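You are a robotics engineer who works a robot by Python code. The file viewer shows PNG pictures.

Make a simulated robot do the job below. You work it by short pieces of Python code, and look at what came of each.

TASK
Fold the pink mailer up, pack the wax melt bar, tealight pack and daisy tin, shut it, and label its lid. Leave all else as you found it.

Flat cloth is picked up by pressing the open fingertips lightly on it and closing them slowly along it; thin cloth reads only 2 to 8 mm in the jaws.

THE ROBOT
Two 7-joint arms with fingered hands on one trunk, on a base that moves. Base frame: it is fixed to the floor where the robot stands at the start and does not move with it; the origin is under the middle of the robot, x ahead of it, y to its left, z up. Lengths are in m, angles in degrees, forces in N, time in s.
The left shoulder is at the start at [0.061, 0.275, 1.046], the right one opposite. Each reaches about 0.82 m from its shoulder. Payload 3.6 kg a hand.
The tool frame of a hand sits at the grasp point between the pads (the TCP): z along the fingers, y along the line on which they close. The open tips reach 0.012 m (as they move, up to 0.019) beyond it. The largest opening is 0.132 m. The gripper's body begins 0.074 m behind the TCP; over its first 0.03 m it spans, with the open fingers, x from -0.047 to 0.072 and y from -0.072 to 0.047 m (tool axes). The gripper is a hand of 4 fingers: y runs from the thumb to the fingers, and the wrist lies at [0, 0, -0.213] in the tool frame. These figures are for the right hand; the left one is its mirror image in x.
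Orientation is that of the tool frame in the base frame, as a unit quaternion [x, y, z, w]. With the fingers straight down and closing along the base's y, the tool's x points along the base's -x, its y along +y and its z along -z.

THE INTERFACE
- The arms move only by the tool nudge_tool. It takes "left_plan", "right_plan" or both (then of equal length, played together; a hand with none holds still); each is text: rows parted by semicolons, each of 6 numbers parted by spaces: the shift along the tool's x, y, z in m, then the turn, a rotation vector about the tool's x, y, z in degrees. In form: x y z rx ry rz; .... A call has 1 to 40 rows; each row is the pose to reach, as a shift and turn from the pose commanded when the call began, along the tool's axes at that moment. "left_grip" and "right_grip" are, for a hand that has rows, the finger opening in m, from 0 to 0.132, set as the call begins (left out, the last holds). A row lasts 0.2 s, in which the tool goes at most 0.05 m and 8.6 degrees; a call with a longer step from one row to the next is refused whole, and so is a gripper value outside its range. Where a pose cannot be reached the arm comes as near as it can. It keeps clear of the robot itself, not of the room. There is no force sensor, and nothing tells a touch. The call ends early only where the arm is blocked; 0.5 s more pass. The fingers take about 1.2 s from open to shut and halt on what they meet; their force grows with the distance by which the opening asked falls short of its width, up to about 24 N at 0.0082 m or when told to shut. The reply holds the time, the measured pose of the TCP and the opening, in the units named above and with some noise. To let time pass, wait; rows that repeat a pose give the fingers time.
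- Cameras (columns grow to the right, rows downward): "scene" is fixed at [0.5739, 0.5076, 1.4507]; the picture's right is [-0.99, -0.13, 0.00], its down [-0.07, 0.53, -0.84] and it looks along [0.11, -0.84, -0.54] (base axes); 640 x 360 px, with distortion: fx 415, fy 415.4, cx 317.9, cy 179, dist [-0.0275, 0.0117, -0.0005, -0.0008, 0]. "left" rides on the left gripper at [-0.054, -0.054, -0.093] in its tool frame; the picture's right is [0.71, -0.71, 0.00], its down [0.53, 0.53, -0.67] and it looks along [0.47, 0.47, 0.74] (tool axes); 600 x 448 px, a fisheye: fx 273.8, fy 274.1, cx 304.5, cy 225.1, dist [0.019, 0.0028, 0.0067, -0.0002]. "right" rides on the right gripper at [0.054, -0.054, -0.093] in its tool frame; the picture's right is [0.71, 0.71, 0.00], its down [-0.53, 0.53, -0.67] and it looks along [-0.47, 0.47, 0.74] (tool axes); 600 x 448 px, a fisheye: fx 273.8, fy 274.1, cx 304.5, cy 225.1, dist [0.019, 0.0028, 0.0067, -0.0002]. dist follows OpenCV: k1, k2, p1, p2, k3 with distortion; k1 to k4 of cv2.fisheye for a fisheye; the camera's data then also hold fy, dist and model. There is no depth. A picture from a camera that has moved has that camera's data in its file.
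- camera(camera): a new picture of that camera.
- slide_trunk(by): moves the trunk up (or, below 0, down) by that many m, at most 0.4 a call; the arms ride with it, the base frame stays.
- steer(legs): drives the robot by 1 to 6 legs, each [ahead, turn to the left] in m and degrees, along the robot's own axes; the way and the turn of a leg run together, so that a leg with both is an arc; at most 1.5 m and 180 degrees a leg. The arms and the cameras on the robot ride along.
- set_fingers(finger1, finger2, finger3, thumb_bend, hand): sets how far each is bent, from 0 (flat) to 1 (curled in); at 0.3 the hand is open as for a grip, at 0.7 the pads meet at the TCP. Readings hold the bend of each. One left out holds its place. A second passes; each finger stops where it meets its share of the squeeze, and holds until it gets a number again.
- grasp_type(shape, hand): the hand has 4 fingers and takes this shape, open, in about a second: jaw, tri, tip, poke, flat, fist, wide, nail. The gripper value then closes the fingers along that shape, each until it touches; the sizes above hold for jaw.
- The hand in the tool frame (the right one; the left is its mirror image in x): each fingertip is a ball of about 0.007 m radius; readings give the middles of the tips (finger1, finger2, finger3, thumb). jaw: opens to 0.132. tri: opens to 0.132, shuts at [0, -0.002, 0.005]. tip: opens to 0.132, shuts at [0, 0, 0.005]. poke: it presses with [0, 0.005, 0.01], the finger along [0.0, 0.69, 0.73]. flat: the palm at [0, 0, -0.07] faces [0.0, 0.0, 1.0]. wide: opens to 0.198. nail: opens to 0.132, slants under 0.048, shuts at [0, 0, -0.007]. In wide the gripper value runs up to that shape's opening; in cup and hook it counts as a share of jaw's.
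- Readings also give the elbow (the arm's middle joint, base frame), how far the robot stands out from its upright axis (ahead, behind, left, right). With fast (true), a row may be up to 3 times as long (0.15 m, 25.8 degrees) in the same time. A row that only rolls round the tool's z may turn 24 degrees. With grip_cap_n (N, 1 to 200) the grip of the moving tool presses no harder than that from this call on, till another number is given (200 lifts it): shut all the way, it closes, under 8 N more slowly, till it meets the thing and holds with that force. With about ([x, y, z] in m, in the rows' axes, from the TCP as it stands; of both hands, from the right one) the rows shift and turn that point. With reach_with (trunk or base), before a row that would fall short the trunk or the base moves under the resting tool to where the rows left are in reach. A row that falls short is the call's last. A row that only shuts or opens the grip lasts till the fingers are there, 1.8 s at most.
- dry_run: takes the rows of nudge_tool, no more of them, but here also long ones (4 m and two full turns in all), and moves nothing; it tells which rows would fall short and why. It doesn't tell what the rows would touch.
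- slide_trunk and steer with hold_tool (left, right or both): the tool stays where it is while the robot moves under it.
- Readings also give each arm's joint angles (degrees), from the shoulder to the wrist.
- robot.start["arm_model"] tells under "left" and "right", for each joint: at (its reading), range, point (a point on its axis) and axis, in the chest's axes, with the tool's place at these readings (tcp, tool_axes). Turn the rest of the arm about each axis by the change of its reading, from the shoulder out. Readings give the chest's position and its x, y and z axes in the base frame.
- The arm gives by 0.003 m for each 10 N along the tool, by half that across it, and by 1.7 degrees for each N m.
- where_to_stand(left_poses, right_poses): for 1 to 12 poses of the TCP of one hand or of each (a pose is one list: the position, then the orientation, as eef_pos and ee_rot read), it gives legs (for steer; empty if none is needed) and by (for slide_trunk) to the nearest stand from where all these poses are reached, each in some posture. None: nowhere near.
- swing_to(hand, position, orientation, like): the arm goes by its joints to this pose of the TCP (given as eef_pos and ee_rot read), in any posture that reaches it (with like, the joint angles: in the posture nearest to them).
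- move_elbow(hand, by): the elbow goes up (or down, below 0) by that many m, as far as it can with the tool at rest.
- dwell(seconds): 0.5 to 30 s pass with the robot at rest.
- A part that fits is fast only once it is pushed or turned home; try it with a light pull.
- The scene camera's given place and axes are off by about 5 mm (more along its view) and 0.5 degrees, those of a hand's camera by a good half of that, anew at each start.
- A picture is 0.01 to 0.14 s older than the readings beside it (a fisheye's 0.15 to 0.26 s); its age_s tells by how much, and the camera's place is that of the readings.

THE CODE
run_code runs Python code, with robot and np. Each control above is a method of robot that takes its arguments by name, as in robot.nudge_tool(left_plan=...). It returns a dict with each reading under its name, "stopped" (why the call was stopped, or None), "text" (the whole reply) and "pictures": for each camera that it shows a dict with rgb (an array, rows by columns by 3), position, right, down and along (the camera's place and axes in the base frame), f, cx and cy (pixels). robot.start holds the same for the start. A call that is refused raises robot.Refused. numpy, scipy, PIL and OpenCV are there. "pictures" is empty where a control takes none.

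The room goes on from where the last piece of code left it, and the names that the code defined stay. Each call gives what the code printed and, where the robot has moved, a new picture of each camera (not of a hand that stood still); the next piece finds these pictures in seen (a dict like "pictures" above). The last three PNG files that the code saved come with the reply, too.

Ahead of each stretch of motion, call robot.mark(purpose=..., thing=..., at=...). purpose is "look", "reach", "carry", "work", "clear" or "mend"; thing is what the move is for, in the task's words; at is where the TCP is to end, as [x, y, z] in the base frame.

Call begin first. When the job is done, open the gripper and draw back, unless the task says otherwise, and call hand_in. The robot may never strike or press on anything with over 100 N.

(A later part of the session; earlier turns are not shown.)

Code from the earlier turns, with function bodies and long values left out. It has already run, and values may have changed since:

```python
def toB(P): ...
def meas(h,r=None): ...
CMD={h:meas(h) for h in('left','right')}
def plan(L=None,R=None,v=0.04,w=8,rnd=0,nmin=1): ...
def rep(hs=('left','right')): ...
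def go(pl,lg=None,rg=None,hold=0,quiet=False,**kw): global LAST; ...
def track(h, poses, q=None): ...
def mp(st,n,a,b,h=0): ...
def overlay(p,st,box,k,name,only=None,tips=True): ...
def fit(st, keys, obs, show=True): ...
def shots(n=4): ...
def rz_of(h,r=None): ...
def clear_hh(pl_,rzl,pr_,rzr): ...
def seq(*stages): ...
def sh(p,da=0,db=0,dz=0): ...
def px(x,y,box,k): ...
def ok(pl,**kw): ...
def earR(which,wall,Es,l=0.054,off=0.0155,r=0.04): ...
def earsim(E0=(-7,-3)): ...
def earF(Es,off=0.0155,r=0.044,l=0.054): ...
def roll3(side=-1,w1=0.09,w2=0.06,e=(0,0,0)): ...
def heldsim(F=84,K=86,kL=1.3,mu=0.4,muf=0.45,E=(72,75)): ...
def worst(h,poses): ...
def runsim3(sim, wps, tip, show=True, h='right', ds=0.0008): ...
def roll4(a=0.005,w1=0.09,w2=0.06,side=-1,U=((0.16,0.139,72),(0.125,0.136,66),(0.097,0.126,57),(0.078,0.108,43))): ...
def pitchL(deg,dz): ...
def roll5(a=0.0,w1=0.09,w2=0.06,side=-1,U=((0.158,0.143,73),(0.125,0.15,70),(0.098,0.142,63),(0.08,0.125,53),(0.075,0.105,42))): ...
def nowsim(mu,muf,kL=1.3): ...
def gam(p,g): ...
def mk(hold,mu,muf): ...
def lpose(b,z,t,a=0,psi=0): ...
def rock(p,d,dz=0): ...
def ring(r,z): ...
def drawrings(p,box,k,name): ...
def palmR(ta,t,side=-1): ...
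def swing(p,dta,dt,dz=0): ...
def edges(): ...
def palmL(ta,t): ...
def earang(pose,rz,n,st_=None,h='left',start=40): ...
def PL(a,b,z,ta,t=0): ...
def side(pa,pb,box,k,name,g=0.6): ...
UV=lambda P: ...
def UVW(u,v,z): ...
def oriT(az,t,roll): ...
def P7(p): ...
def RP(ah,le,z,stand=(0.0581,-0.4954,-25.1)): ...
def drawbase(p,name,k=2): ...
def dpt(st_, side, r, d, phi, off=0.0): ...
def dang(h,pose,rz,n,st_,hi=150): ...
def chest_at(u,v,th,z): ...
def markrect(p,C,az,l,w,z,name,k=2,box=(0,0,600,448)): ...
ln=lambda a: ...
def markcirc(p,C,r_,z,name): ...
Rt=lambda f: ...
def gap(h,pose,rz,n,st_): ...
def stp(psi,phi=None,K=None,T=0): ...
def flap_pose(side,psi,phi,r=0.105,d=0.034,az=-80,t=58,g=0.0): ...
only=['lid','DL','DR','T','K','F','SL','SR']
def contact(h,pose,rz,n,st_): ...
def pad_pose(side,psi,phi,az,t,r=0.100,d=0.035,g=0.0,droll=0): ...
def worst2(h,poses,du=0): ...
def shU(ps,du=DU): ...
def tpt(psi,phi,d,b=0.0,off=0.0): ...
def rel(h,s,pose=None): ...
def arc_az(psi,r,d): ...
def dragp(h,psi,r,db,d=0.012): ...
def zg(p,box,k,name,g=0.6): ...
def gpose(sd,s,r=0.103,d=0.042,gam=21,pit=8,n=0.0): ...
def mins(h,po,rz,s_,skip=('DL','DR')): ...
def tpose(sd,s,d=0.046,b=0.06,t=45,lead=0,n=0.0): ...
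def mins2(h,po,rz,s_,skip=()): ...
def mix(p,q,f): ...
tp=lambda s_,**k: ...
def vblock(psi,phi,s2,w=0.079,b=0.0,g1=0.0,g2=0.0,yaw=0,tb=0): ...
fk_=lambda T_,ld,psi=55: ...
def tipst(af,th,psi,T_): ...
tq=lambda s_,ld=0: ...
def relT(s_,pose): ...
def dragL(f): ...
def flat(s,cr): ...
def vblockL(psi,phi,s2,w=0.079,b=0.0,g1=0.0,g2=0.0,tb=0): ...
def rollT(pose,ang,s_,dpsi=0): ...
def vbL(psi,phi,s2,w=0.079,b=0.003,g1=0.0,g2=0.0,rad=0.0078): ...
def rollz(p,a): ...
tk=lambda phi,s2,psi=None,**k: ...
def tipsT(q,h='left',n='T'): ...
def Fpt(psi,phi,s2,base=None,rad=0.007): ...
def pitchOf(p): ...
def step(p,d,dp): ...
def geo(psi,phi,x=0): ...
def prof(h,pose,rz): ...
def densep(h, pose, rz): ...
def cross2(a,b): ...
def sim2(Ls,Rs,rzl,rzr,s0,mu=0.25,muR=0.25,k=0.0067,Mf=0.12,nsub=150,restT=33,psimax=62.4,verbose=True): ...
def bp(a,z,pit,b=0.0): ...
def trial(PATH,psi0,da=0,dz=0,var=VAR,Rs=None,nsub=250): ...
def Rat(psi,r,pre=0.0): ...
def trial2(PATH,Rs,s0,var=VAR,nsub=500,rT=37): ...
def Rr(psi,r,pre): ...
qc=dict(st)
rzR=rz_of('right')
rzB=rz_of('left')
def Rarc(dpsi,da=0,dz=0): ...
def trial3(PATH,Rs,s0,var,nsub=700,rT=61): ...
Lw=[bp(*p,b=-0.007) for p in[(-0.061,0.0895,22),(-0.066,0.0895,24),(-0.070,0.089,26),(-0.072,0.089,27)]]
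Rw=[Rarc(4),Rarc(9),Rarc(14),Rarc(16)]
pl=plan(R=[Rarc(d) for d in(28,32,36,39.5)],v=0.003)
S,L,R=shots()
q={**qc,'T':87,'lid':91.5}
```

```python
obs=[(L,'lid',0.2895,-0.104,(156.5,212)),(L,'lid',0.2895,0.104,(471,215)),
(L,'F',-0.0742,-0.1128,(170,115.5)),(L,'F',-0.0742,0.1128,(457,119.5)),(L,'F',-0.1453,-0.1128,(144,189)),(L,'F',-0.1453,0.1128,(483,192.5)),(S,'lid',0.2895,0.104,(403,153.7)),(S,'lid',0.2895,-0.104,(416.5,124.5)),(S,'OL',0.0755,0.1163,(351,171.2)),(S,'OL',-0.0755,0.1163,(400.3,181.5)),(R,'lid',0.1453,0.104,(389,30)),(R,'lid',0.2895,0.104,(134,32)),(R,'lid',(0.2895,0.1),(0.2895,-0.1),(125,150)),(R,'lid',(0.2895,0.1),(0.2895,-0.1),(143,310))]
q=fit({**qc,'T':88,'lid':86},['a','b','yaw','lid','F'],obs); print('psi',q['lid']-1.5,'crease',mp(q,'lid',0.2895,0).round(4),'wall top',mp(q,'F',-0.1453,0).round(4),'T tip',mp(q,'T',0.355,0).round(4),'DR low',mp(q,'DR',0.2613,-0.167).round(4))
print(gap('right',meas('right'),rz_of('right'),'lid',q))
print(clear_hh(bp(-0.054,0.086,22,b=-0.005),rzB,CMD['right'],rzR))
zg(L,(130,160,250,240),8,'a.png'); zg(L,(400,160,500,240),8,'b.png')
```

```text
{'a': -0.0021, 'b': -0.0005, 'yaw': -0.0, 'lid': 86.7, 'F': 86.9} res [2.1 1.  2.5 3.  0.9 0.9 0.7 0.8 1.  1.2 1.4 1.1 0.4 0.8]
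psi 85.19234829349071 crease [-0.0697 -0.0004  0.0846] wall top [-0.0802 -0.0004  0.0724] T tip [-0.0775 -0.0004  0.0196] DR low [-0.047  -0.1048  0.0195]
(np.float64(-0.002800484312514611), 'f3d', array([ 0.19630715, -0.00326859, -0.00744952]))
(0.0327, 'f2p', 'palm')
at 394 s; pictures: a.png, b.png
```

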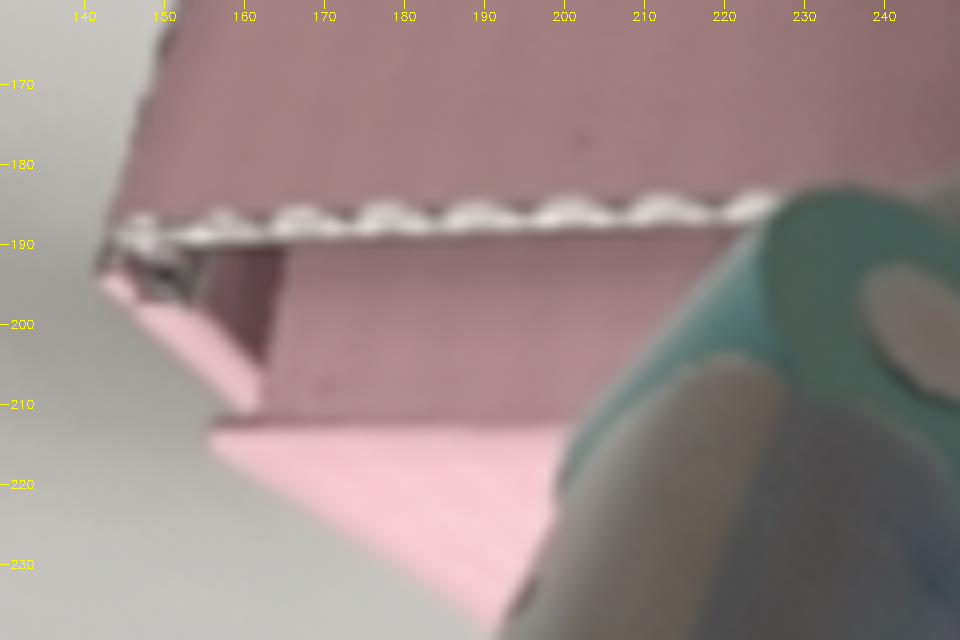

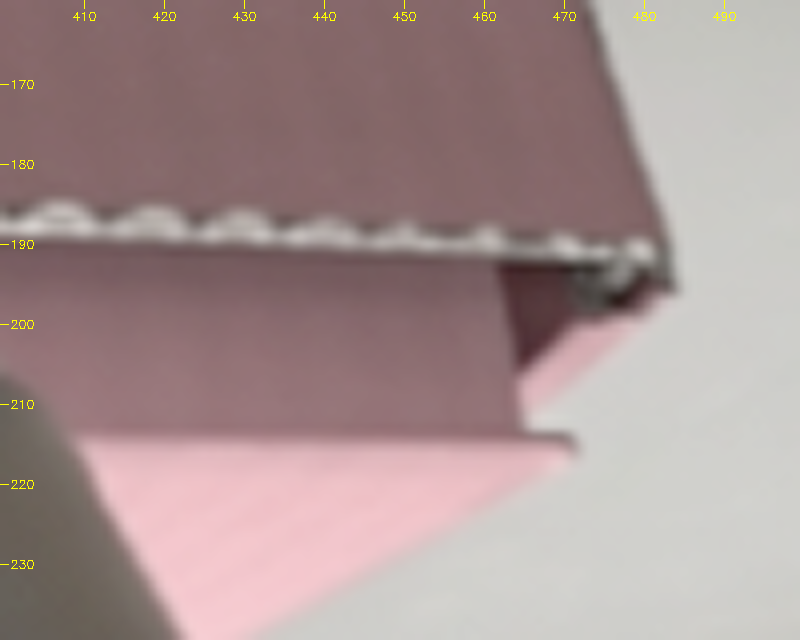

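```python
qc=dict(q)
pl=seq(dict(L=[bp(-0.094,0.106,25,b=-0.006),bp(-0.068,0.108,22,b=-0.005),bp(-0.056,0.100,22,b=-0.005)],v=0.018,rnd=1),dict(L=[bp(-0.056,0.0875,22,b=-0.005)],v=0.004)); assert ok(pl); print(len(pl['left']))
robot.mark(purpose='work',thing='pink mailer (press the lid home)',at=pl['left'][-1][0].tolist())
go(pl,hold=1); rep(('right',))
S,L,R=shots()
overlay(S,qc,(340,85,440,190),9,'s.png',only=only)
overlay(L,qc,(0,0,600,448),2,'l.png',only=['lid','T','F'])
```

```text
8
t 396.2 stopped None
left B [-0.0583 -0.0062  0.0991] err mm [-0.4 -1.2  7. ] deg 0.6 w 0.0001 jaw bend [0.7, 0.71, 0.7, 0.7] q [ 111.   25.  -88.  101.  -97.   77. -122.] elbow v -0.214 z 1.173
   tips tool [[-0.006, 0.0002, 0.0055], [0.0003, 0.0051, 0.0061], [0.0057, -0.0003, 0.0062], [-0.0001, -0.0026, 0.0053]]
   tips B [[-0.06, -0.0106, 0.0925], [-0.0524, -0.0096, 0.0949], [-0.0524, -0.002, 0.0948], [-0.058, -0.0045, 0.0935]]
t 396.2 stopped None
right B [ 0.0271 -0.0037  0.0909] err mm [ 0.3 -0.3  7.3] deg 0.5 w 0.0 jaw bend [0.71, 0.71, 0.71, 0.7] q [ 93.  39. -80.  80. -65.  60. -86.] elbow v -0.828 z 1.100
   tips tool [[0.0065, -0.0005, 0.0054], [0.0004, 0.0054, 0.0049], [-0.0049, -0.0005, 0.0058], [0.0005, -0.0047, 0.0058]]
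   tips B [[0.0312, 0.0034, 0.0888], [0.0312, -0.0042, 0.0849], [0.0233, -0.0035, 0.0843], [0.024, 0.0024, 0.0877]]
at 396 s; pictures: scene, left, s.png, l.png
```

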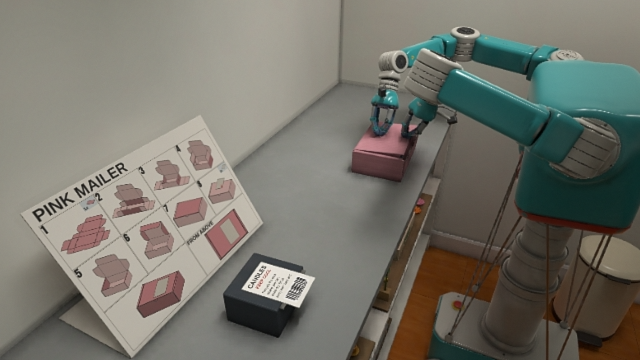

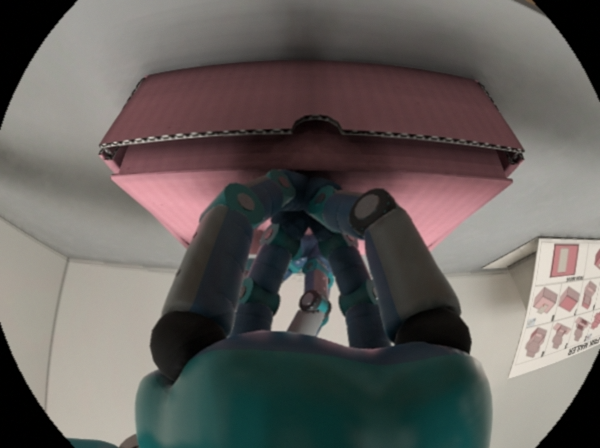

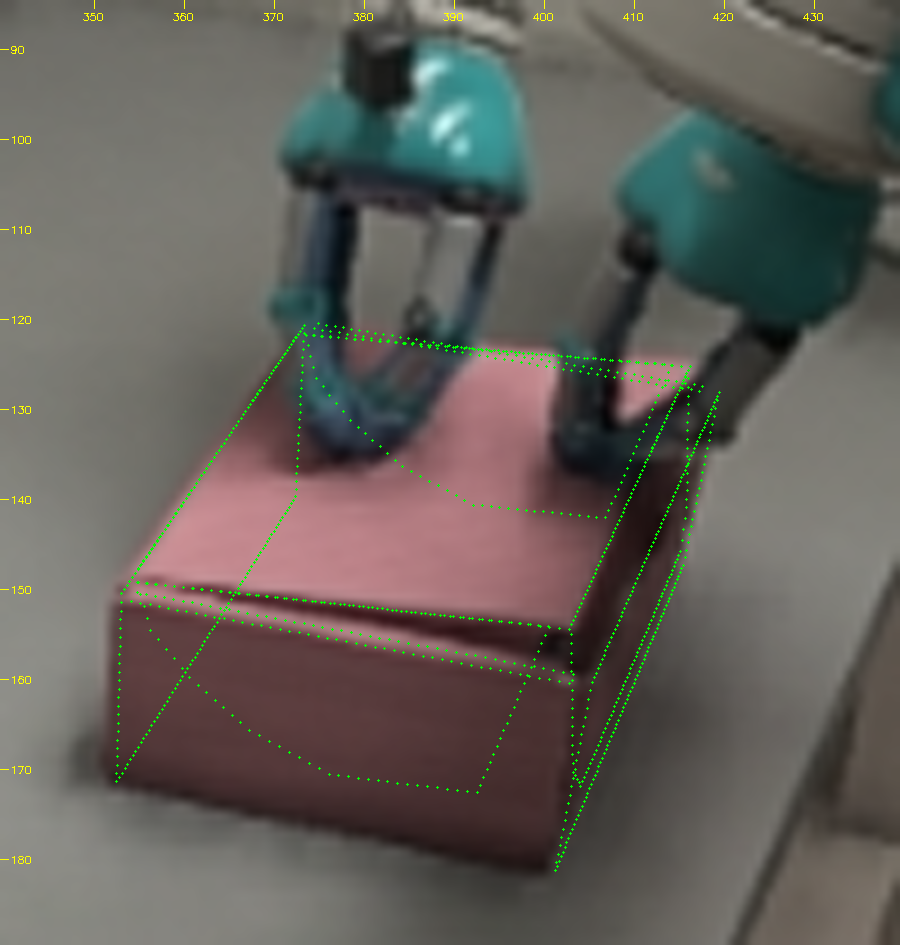

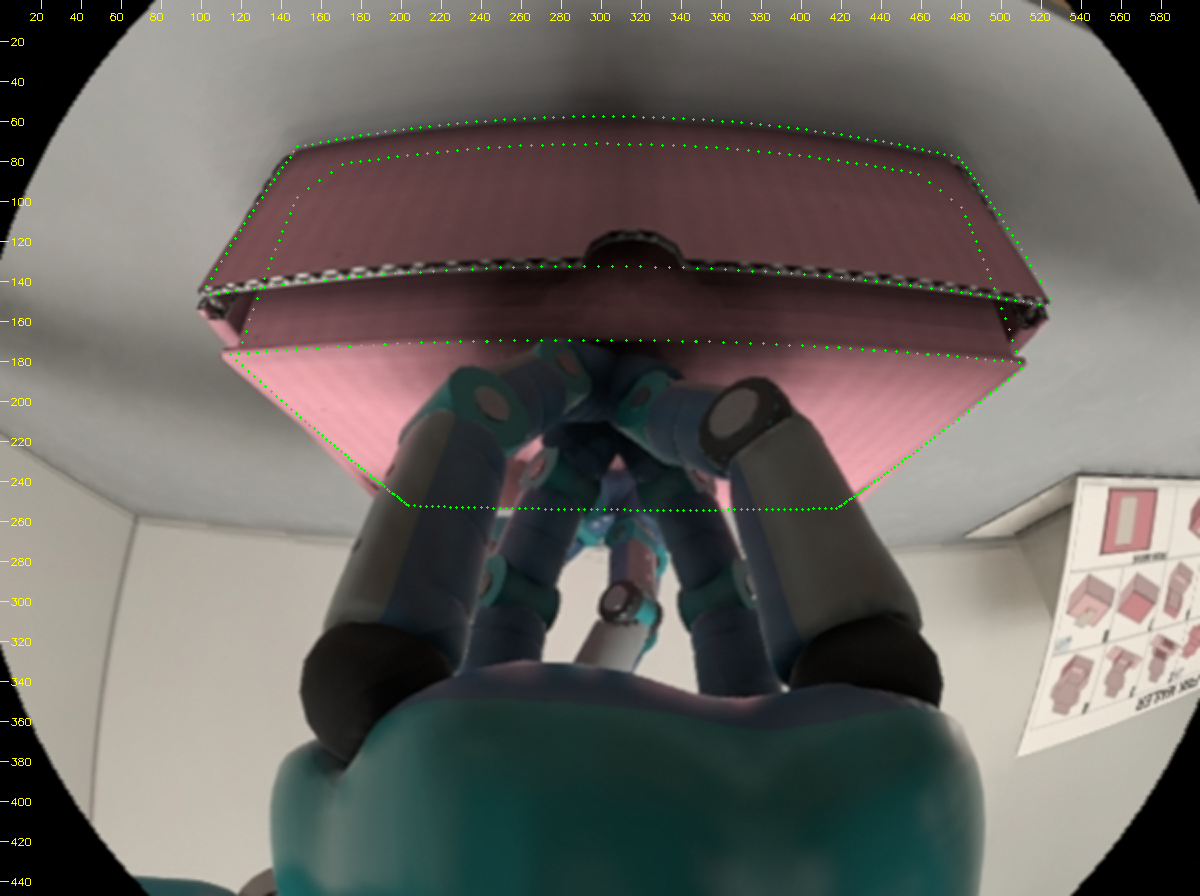

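```python
pl=plan(L=[sh(CMD['left'],0,0,0.024)],R=[sh(CMD['right'],0,0,0.017)],v=0.006); assert ok(pl)
robot.mark(purpose='mend',thing='pink mailer (goods under the tuck flap)',at=pl['right'][-1][0].tolist())
go(pl)
S,L,R=shots()
overlay(S,qc,(340,85,440,190),9,'s.png',only=only)
overlay(L,qc,(0,0,600,448),2,'l.png',only=['lid','T','F'])
overlay(R,qc,(0,0,600,448),2,'r.png',only=['lid','T','K'])
```

```text
t 398.0 stopped None
left B [-0.0573 -0.0051  0.117 ] err mm [ 0.5 -0.1  0.9] deg 0.2 w 0.0001 jaw bend [0.7, 0.71, 0.7, 0.7] q [ 112.   26.  -87.  100.  -95.   79. -123.] elbow v -0.214 z 1.185
   tips tool [[-0.006, 0.0002, 0.0055], [0.0003, 0.0051, 0.0061], [0.0057, -0.0003, 0.0062], [-0.0001, -0.0026, 0.0053]]
   tips B [[-0.0591, -0.0095, 0.1103], [-0.0515, -0.0085, 0.1128], [-0.0515, -0.0009, 0.1127], [-0.0571, -0.0034, 0.1114]]
right B [ 0.0271 -0.004   0.1027] err mm [ 0.3 -0.7  2.1] deg 0.2 w 0.0 jaw bend [0.71, 0.71, 0.7, 0.7] q [ 94.  40. -79.  80. -64.  62. -85.] elbow v -0.826 z 1.108
   tips tool [[0.0065, -0.0005, 0.0054], [0.0004, 0.0054, 0.0049], [-0.0052, 0.0005, 0.0057], [-0.0005, -0.0034, 0.0057]]
   tips B [[0.0312, 0.0031, 0.1005], [0.0312, -0.0045, 0.0967], [0.0237, -0.0047, 0.0958], [0.0242, 0.0006, 0.0988]]
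at 398 s; pictures: scene, right, left, s.png, l.png, r.png
```

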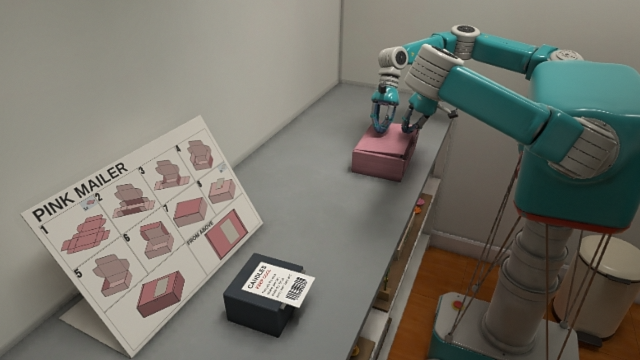

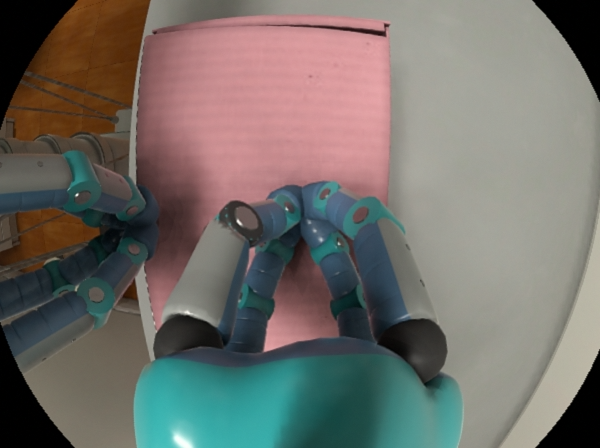

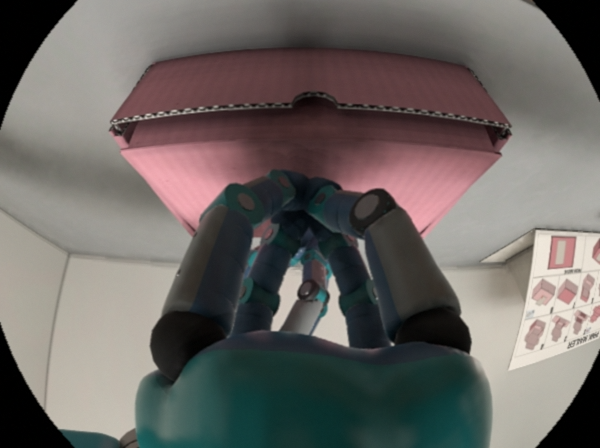

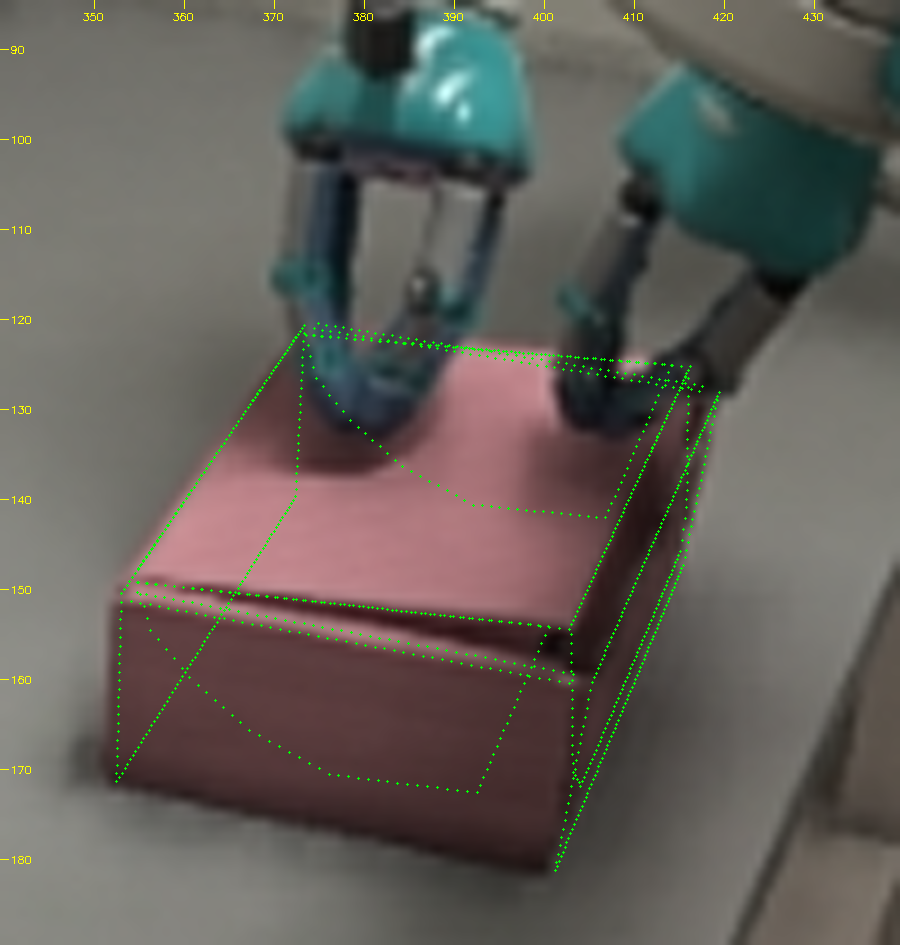

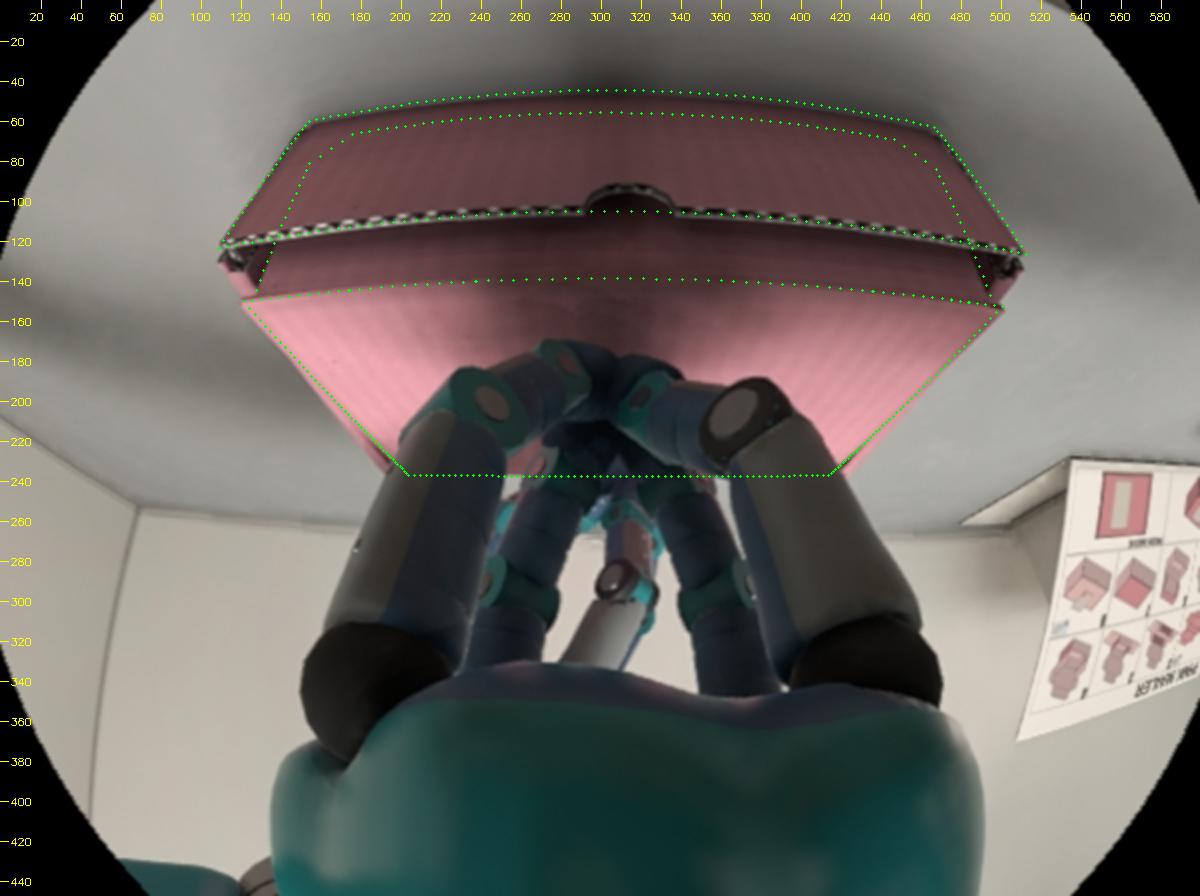

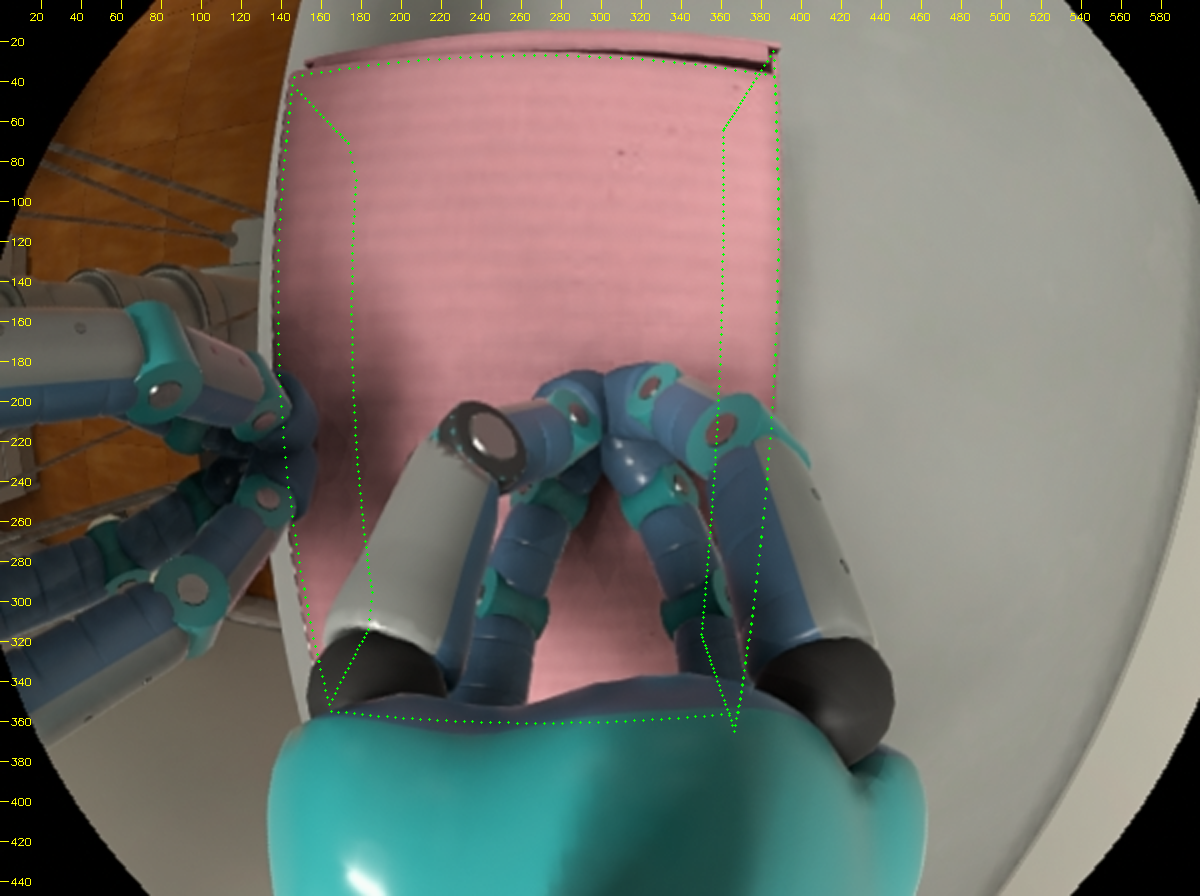

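```python
rzR=rz_of('right')
Rn=CMD['right']; A,ra=densep('right',Rn,rzR); i=(A[:,1]-ra).argmin(); ball=A[i].copy(); print(ball,toB(Rn[0]))
PV=np.array([0.0735,0.0005])
def tilt_state(al,lid=82):
    s_={**qc,'lid':lid,'T':90,'ry':al}; f=mp(s_,'base',0.0750,0); s_['a']+=PV[0]-f[0]; s_['z']+=0.0014-f[2]; return s_
def Rtilt(al,pre=0.0030,a0=0.067,slope=9.5):
    a_=np.radians(al); r_=0.007*a_; c=np.array([a0-r_,0.0725+(0.074-a0+r_)*np.tan(np.radians(slope))+0.0078])-PV
    c=PV+np.array([np.cos(a_)*c[0]+np.sin(a_)*c[1],-np.sin(a_)*c[0]+np.cos(a_)*c[1]]); d=c-ball; return sh(Rn,d[0],0,d[1]-pre)
for al in(0,15,30,40,45,48):
    s_=tilt_state(al); po=Rtilt(al,0); print(al,toB(po[0]).round(4),gap('right',po,rzR,'lid',s_),mp(s_,'lid',0.1453,0).round(4),mp(s_,'lid',0.2895,0).round(3),mins2('left',bp(-0.105,0.10,22),rzB,s_))
pl=plan(R=[Rtilt(a_) for a_ in range(0,49,3)],v=0.01); print(len(pl['right']),ok(pl)); track('right',pl['right']);
```

```text
[0.02308454 0.09382516] [ 0.02675325 -0.00332894  0.10059999]
0 [ 0.0707 -0.0033  0.0882] (np.float64(-0.00262514056006421), 'f3d', array([ 0.15423968, -0.00318819, -0.00762486])) [ 0.0746 -0.0006  0.0725] [-0.068 -0.     0.096] []
15 [ 0.0902 -0.0033  0.0879] (np.float64(-0.002556448576910511), 'f3d', array([ 0.15587308, -0.00318947, -0.00769355])) [ 0.0929 -0.0006  0.0698] [-0.038 -0.     0.13 ] []
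30 [ 0.1092 -0.0033  0.083 ] (np.float64(-0.002431945471762489), 'f3d', array([ 0.15753191, -0.00319077, -0.00781805])) [ 0.11   -0.0006  0.0624] [-0.001 -0.     0.154] []
40 [ 0.121  -0.0033  0.0772] (np.float64(-0.0026522041100149303), 'f3m', array([ 0.17129813, -0.01873332, -0.0080978 ])) [ 0.12   -0.0006  0.0552] [ 0.026 -0.     0.165] []
45 [ 0.1266 -0.0033  0.0737] (np.float64(-0.0036936429150667416), 'f3m', array([ 0.17183563, -0.01873388, -0.00705636])) [ 0.1245 -0.0006  0.0509] [ 0.041 -0.     0.168] []
48 [ 0.1298 -0.0033  0.0713] (np.float64(-0.004313683625103069), 'f3m', array([ 0.17211464, -0.01873419, -0.00643632])) [ 0.127  -0.0006  0.0482] [ 0.05 -0.    0.17] []
11 True
right end q [  93.   14.  -74.   24.  -61.   76. -115.] max err 0.0 0.0 elbow v min -0.819 end -0.696
at 398 s; pictures: scene
```

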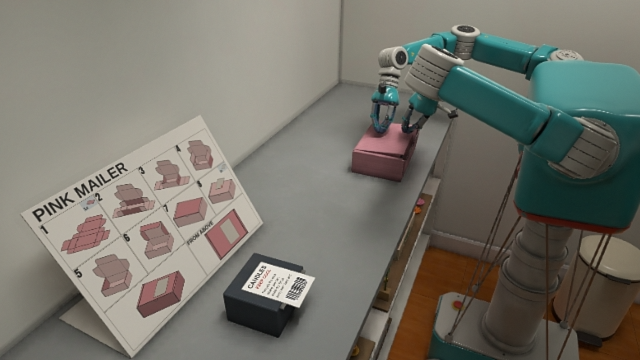

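```python
pR=Rtilt(0,pre=0.0036,slope=6)
pl=seq(dict(L=[bp(-0.078,0.109,22,b=-0.002),bp(-0.091,0.098,22,b=0.0),bp(-0.089,0.0815,22,b=0.0)],R=[sh(pR,-0.012,0,0.014),sh(pR,0,0,0.008),pR],v=0.012,rnd=1),dict(L=[bp(-0.0785,0.0815,22,b=0.0)],v=0.004),dict(L=[bp(-0.0773,0.0945,22,b=0.0)],v=0.004),dict(L=[bp(-0.087,0.096,22,b=0.0),bp(-0.105,0.10,22,b=0.0)],v=0.012))
assert ok(pl); print(len(pl['left']))
robot.mark(purpose='mend',thing='pink mailer (ease the lid off the goods)',at=pl['left'][-1][0].tolist())
go(pl)
S,L,R=shots()
overlay(S,qc,(340,85,440,190),9,'s.png',only=only)
overlay(L,qc,(0,0,600,448),2,'l.png',only=['lid','T','F'])
overlay(R,qc,(0,0,600,448),2,'r.png',only=['lid','T','K'])
```

```text
15
t 401.9 stopped None
left B [-0.1061  0.0007  0.1036] err mm [ 0.8  0.7 -1. ] deg 0.2 w 0.0001 jaw bend [0.7, 0.71, 0.7, 0.7] q [ 115.   25.  -87.  110.  -95.   79. -113.] elbow v -0.218 z 1.185
   tips tool [[-0.006, 0.0002, 0.0055], [0.0003, 0.0051, 0.0061], [0.0057, -0.0003, 0.0062], [-0.0001, -0.0026, 0.0053]]
   tips B [[-0.1078, -0.0037, 0.0969], [-0.1003, -0.0027, 0.0994], [-0.1002, 0.0049, 0.0993], [-0.1059, 0.0025, 0.098]]
right B [ 0.071  -0.0042  0.0886] err mm [ 0.4 -0.9  4.4] deg 0.2 w 0.0 jaw bend [0.71, 0.71, 0.7, 0.7] q [ 93.  33. -78.  64. -63.  66. -94.] elbow v -0.796 z 1.089
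   tips tool [[0.0065, -0.0005, 0.0054], [0.0004, 0.0054, 0.0049], [-0.0053, -0.0002, 0.0061], [-0.0005, -0.0034, 0.0057]]
   tips B [[0.0751, 0.0028, 0.0864], [0.0752, -0.0047, 0.0826], [0.0672, -0.0044, 0.0815], [0.0682, 0.0003, 0.0847]]
at 402 s; pictures: scene, right, left, s.png, l.png, r.png
```

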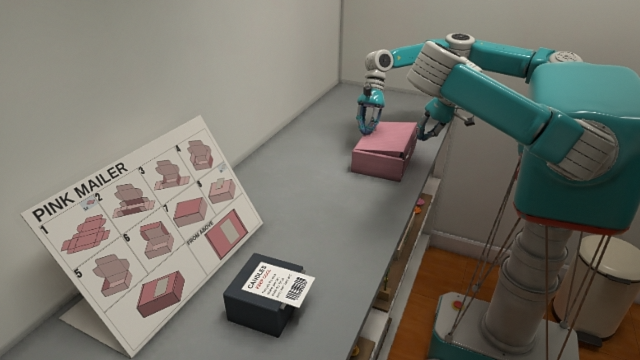

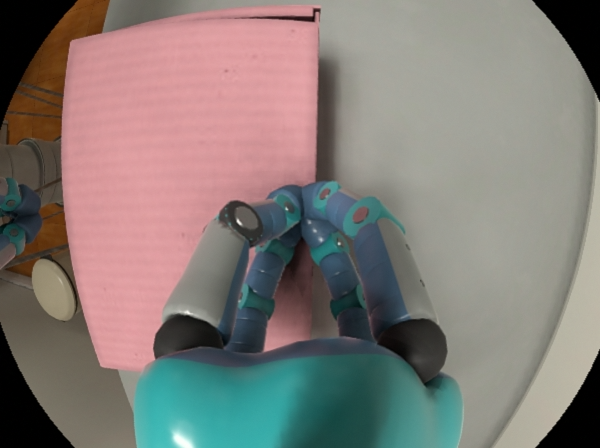

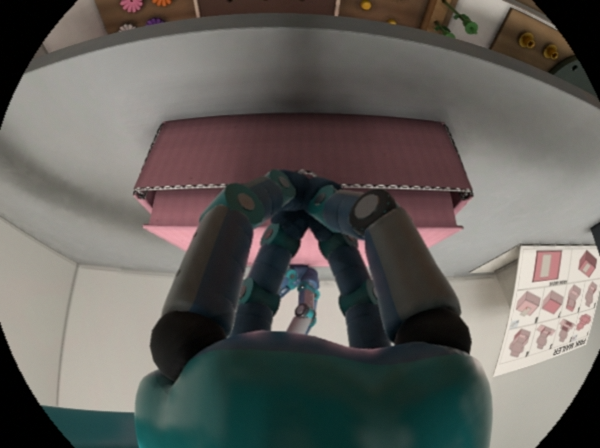

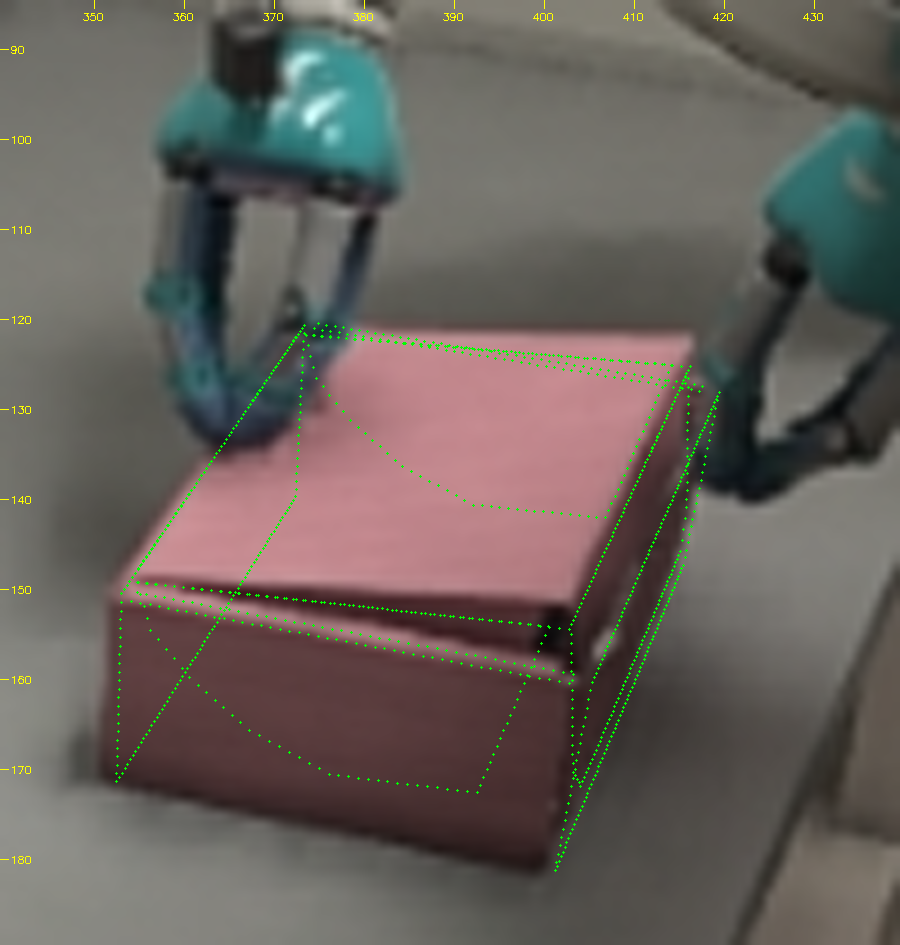

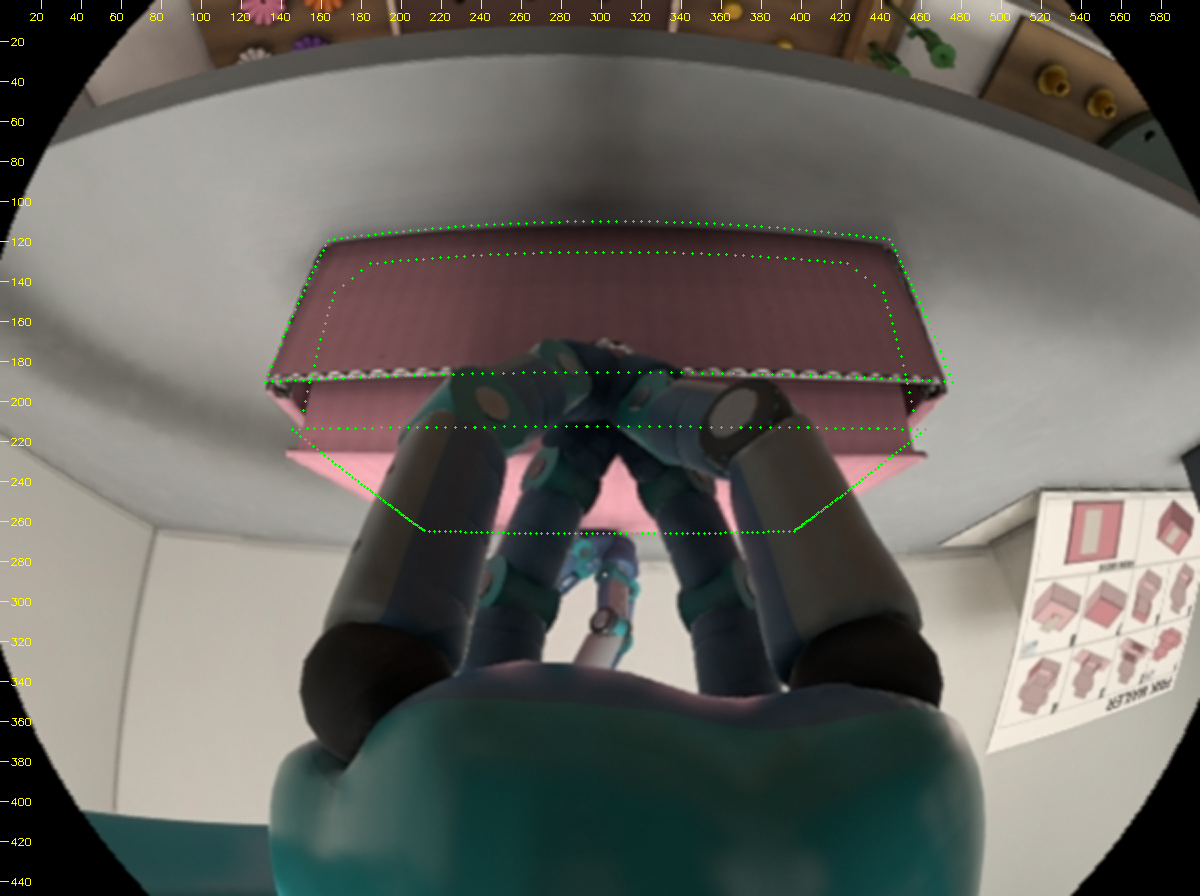

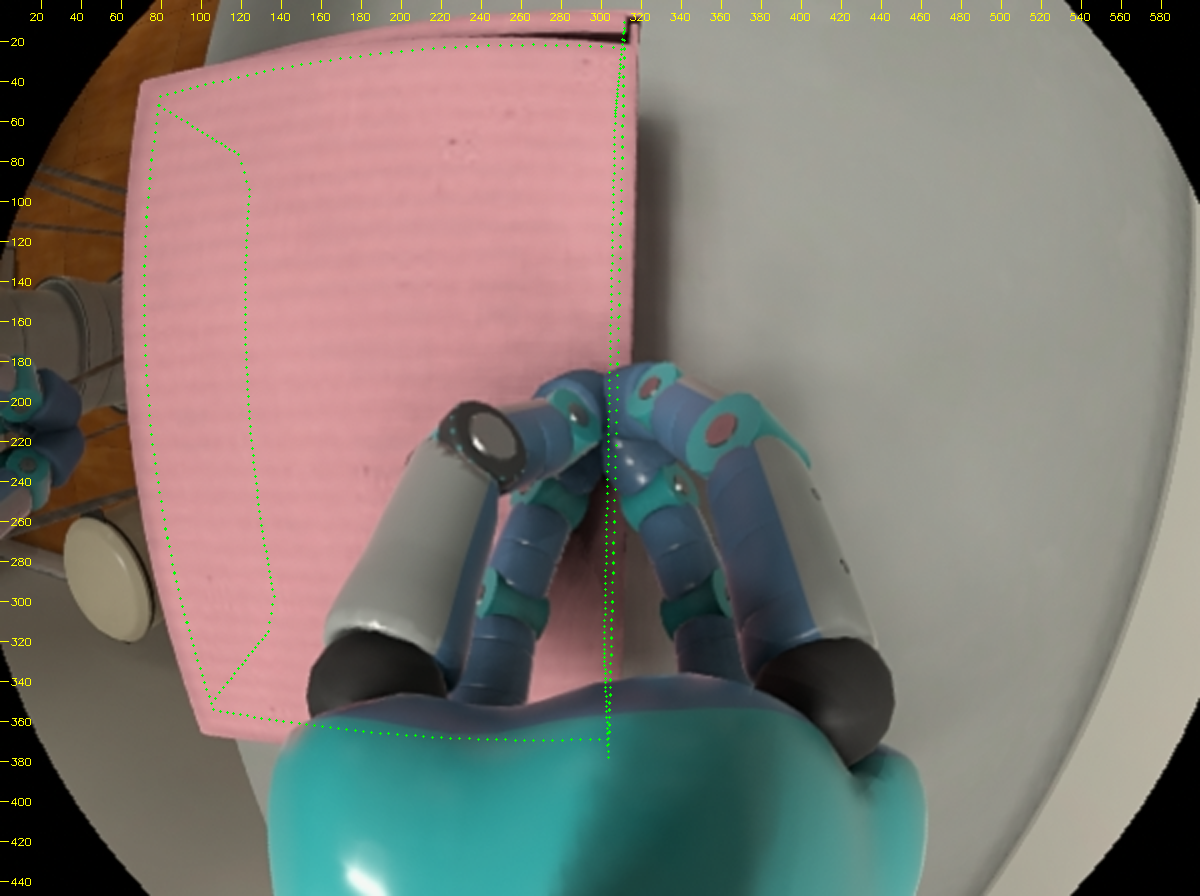

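```python
qc={**qc,'a':qc['a']+0.002,'lid':83.2}; PV=np.array([0.0755,0.0005])
def Rtilt(al,pre=0.0030,a0=0.067,slope=8.3):
    a_=np.radians(al); r_=0.007*a_; c=np.array([a0-r_,0.0725+(0.076-a0+r_)*np.tan(np.radians(slope))+0.0078])-PV
    c=PV+np.array([np.cos(a_)*c[0]+np.sin(a_)*c[1],-np.sin(a_)*c[0]+np.cos(a_)*c[1]]); d=c-ball; return sh(Rn,d[0],0,d[1]-pre)
print(toB(CMD['right'][0]),toB(Rtilt(0,0.0042)[0]))
pl=plan(R=[Rtilt(a_,0.0042-a_*0.00002) for a_ in range(4,21,4)],v=0.005); assert ok(pl); print(len(pl['right']))
robot.mark(purpose='mend',thing='pink mailer (tilt the goods off the front wall)',at=pl['right'][-1][0].tolist())
go(pl)
S,L,R=shots()
s_=tilt_state(20,83.2)
overlay(S,s_,(330,75,440,190),8,'s.png',only=only)
overlay(R,s_,(0,0,600,448),2,'r.png',only=['lid','T','K'])
```

```text
[ 0.07066871 -0.00332894  0.08421055] [ 0.07066871 -0.00332894  0.08418778]
6
t 403.5 stopped None
right B [ 0.0966 -0.0033  0.083 ] err mm [-0.1  0.  -0.8] deg 0.1 w 0.0 jaw bend [0.71, 0.71, 0.7, 0.7] q [  93.   28.  -77.   52.  -62.   70. -101.] elbow v -0.766 z 1.075
   tips tool [[0.0065, -0.0005, 0.0054], [0.0004, 0.0054, 0.0049], [-0.0062, -0.0001, 0.006], [-0.0005, -0.0034, 0.0057]]
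   tips B [[0.1007, 0.0038, 0.0808], [0.1007, -0.0038, 0.077], [0.0922, -0.0041, 0.0756], [0.0938, 0.0013, 0.0791]]
at 403 s; pictures: scene, right, s.png, r.png
```

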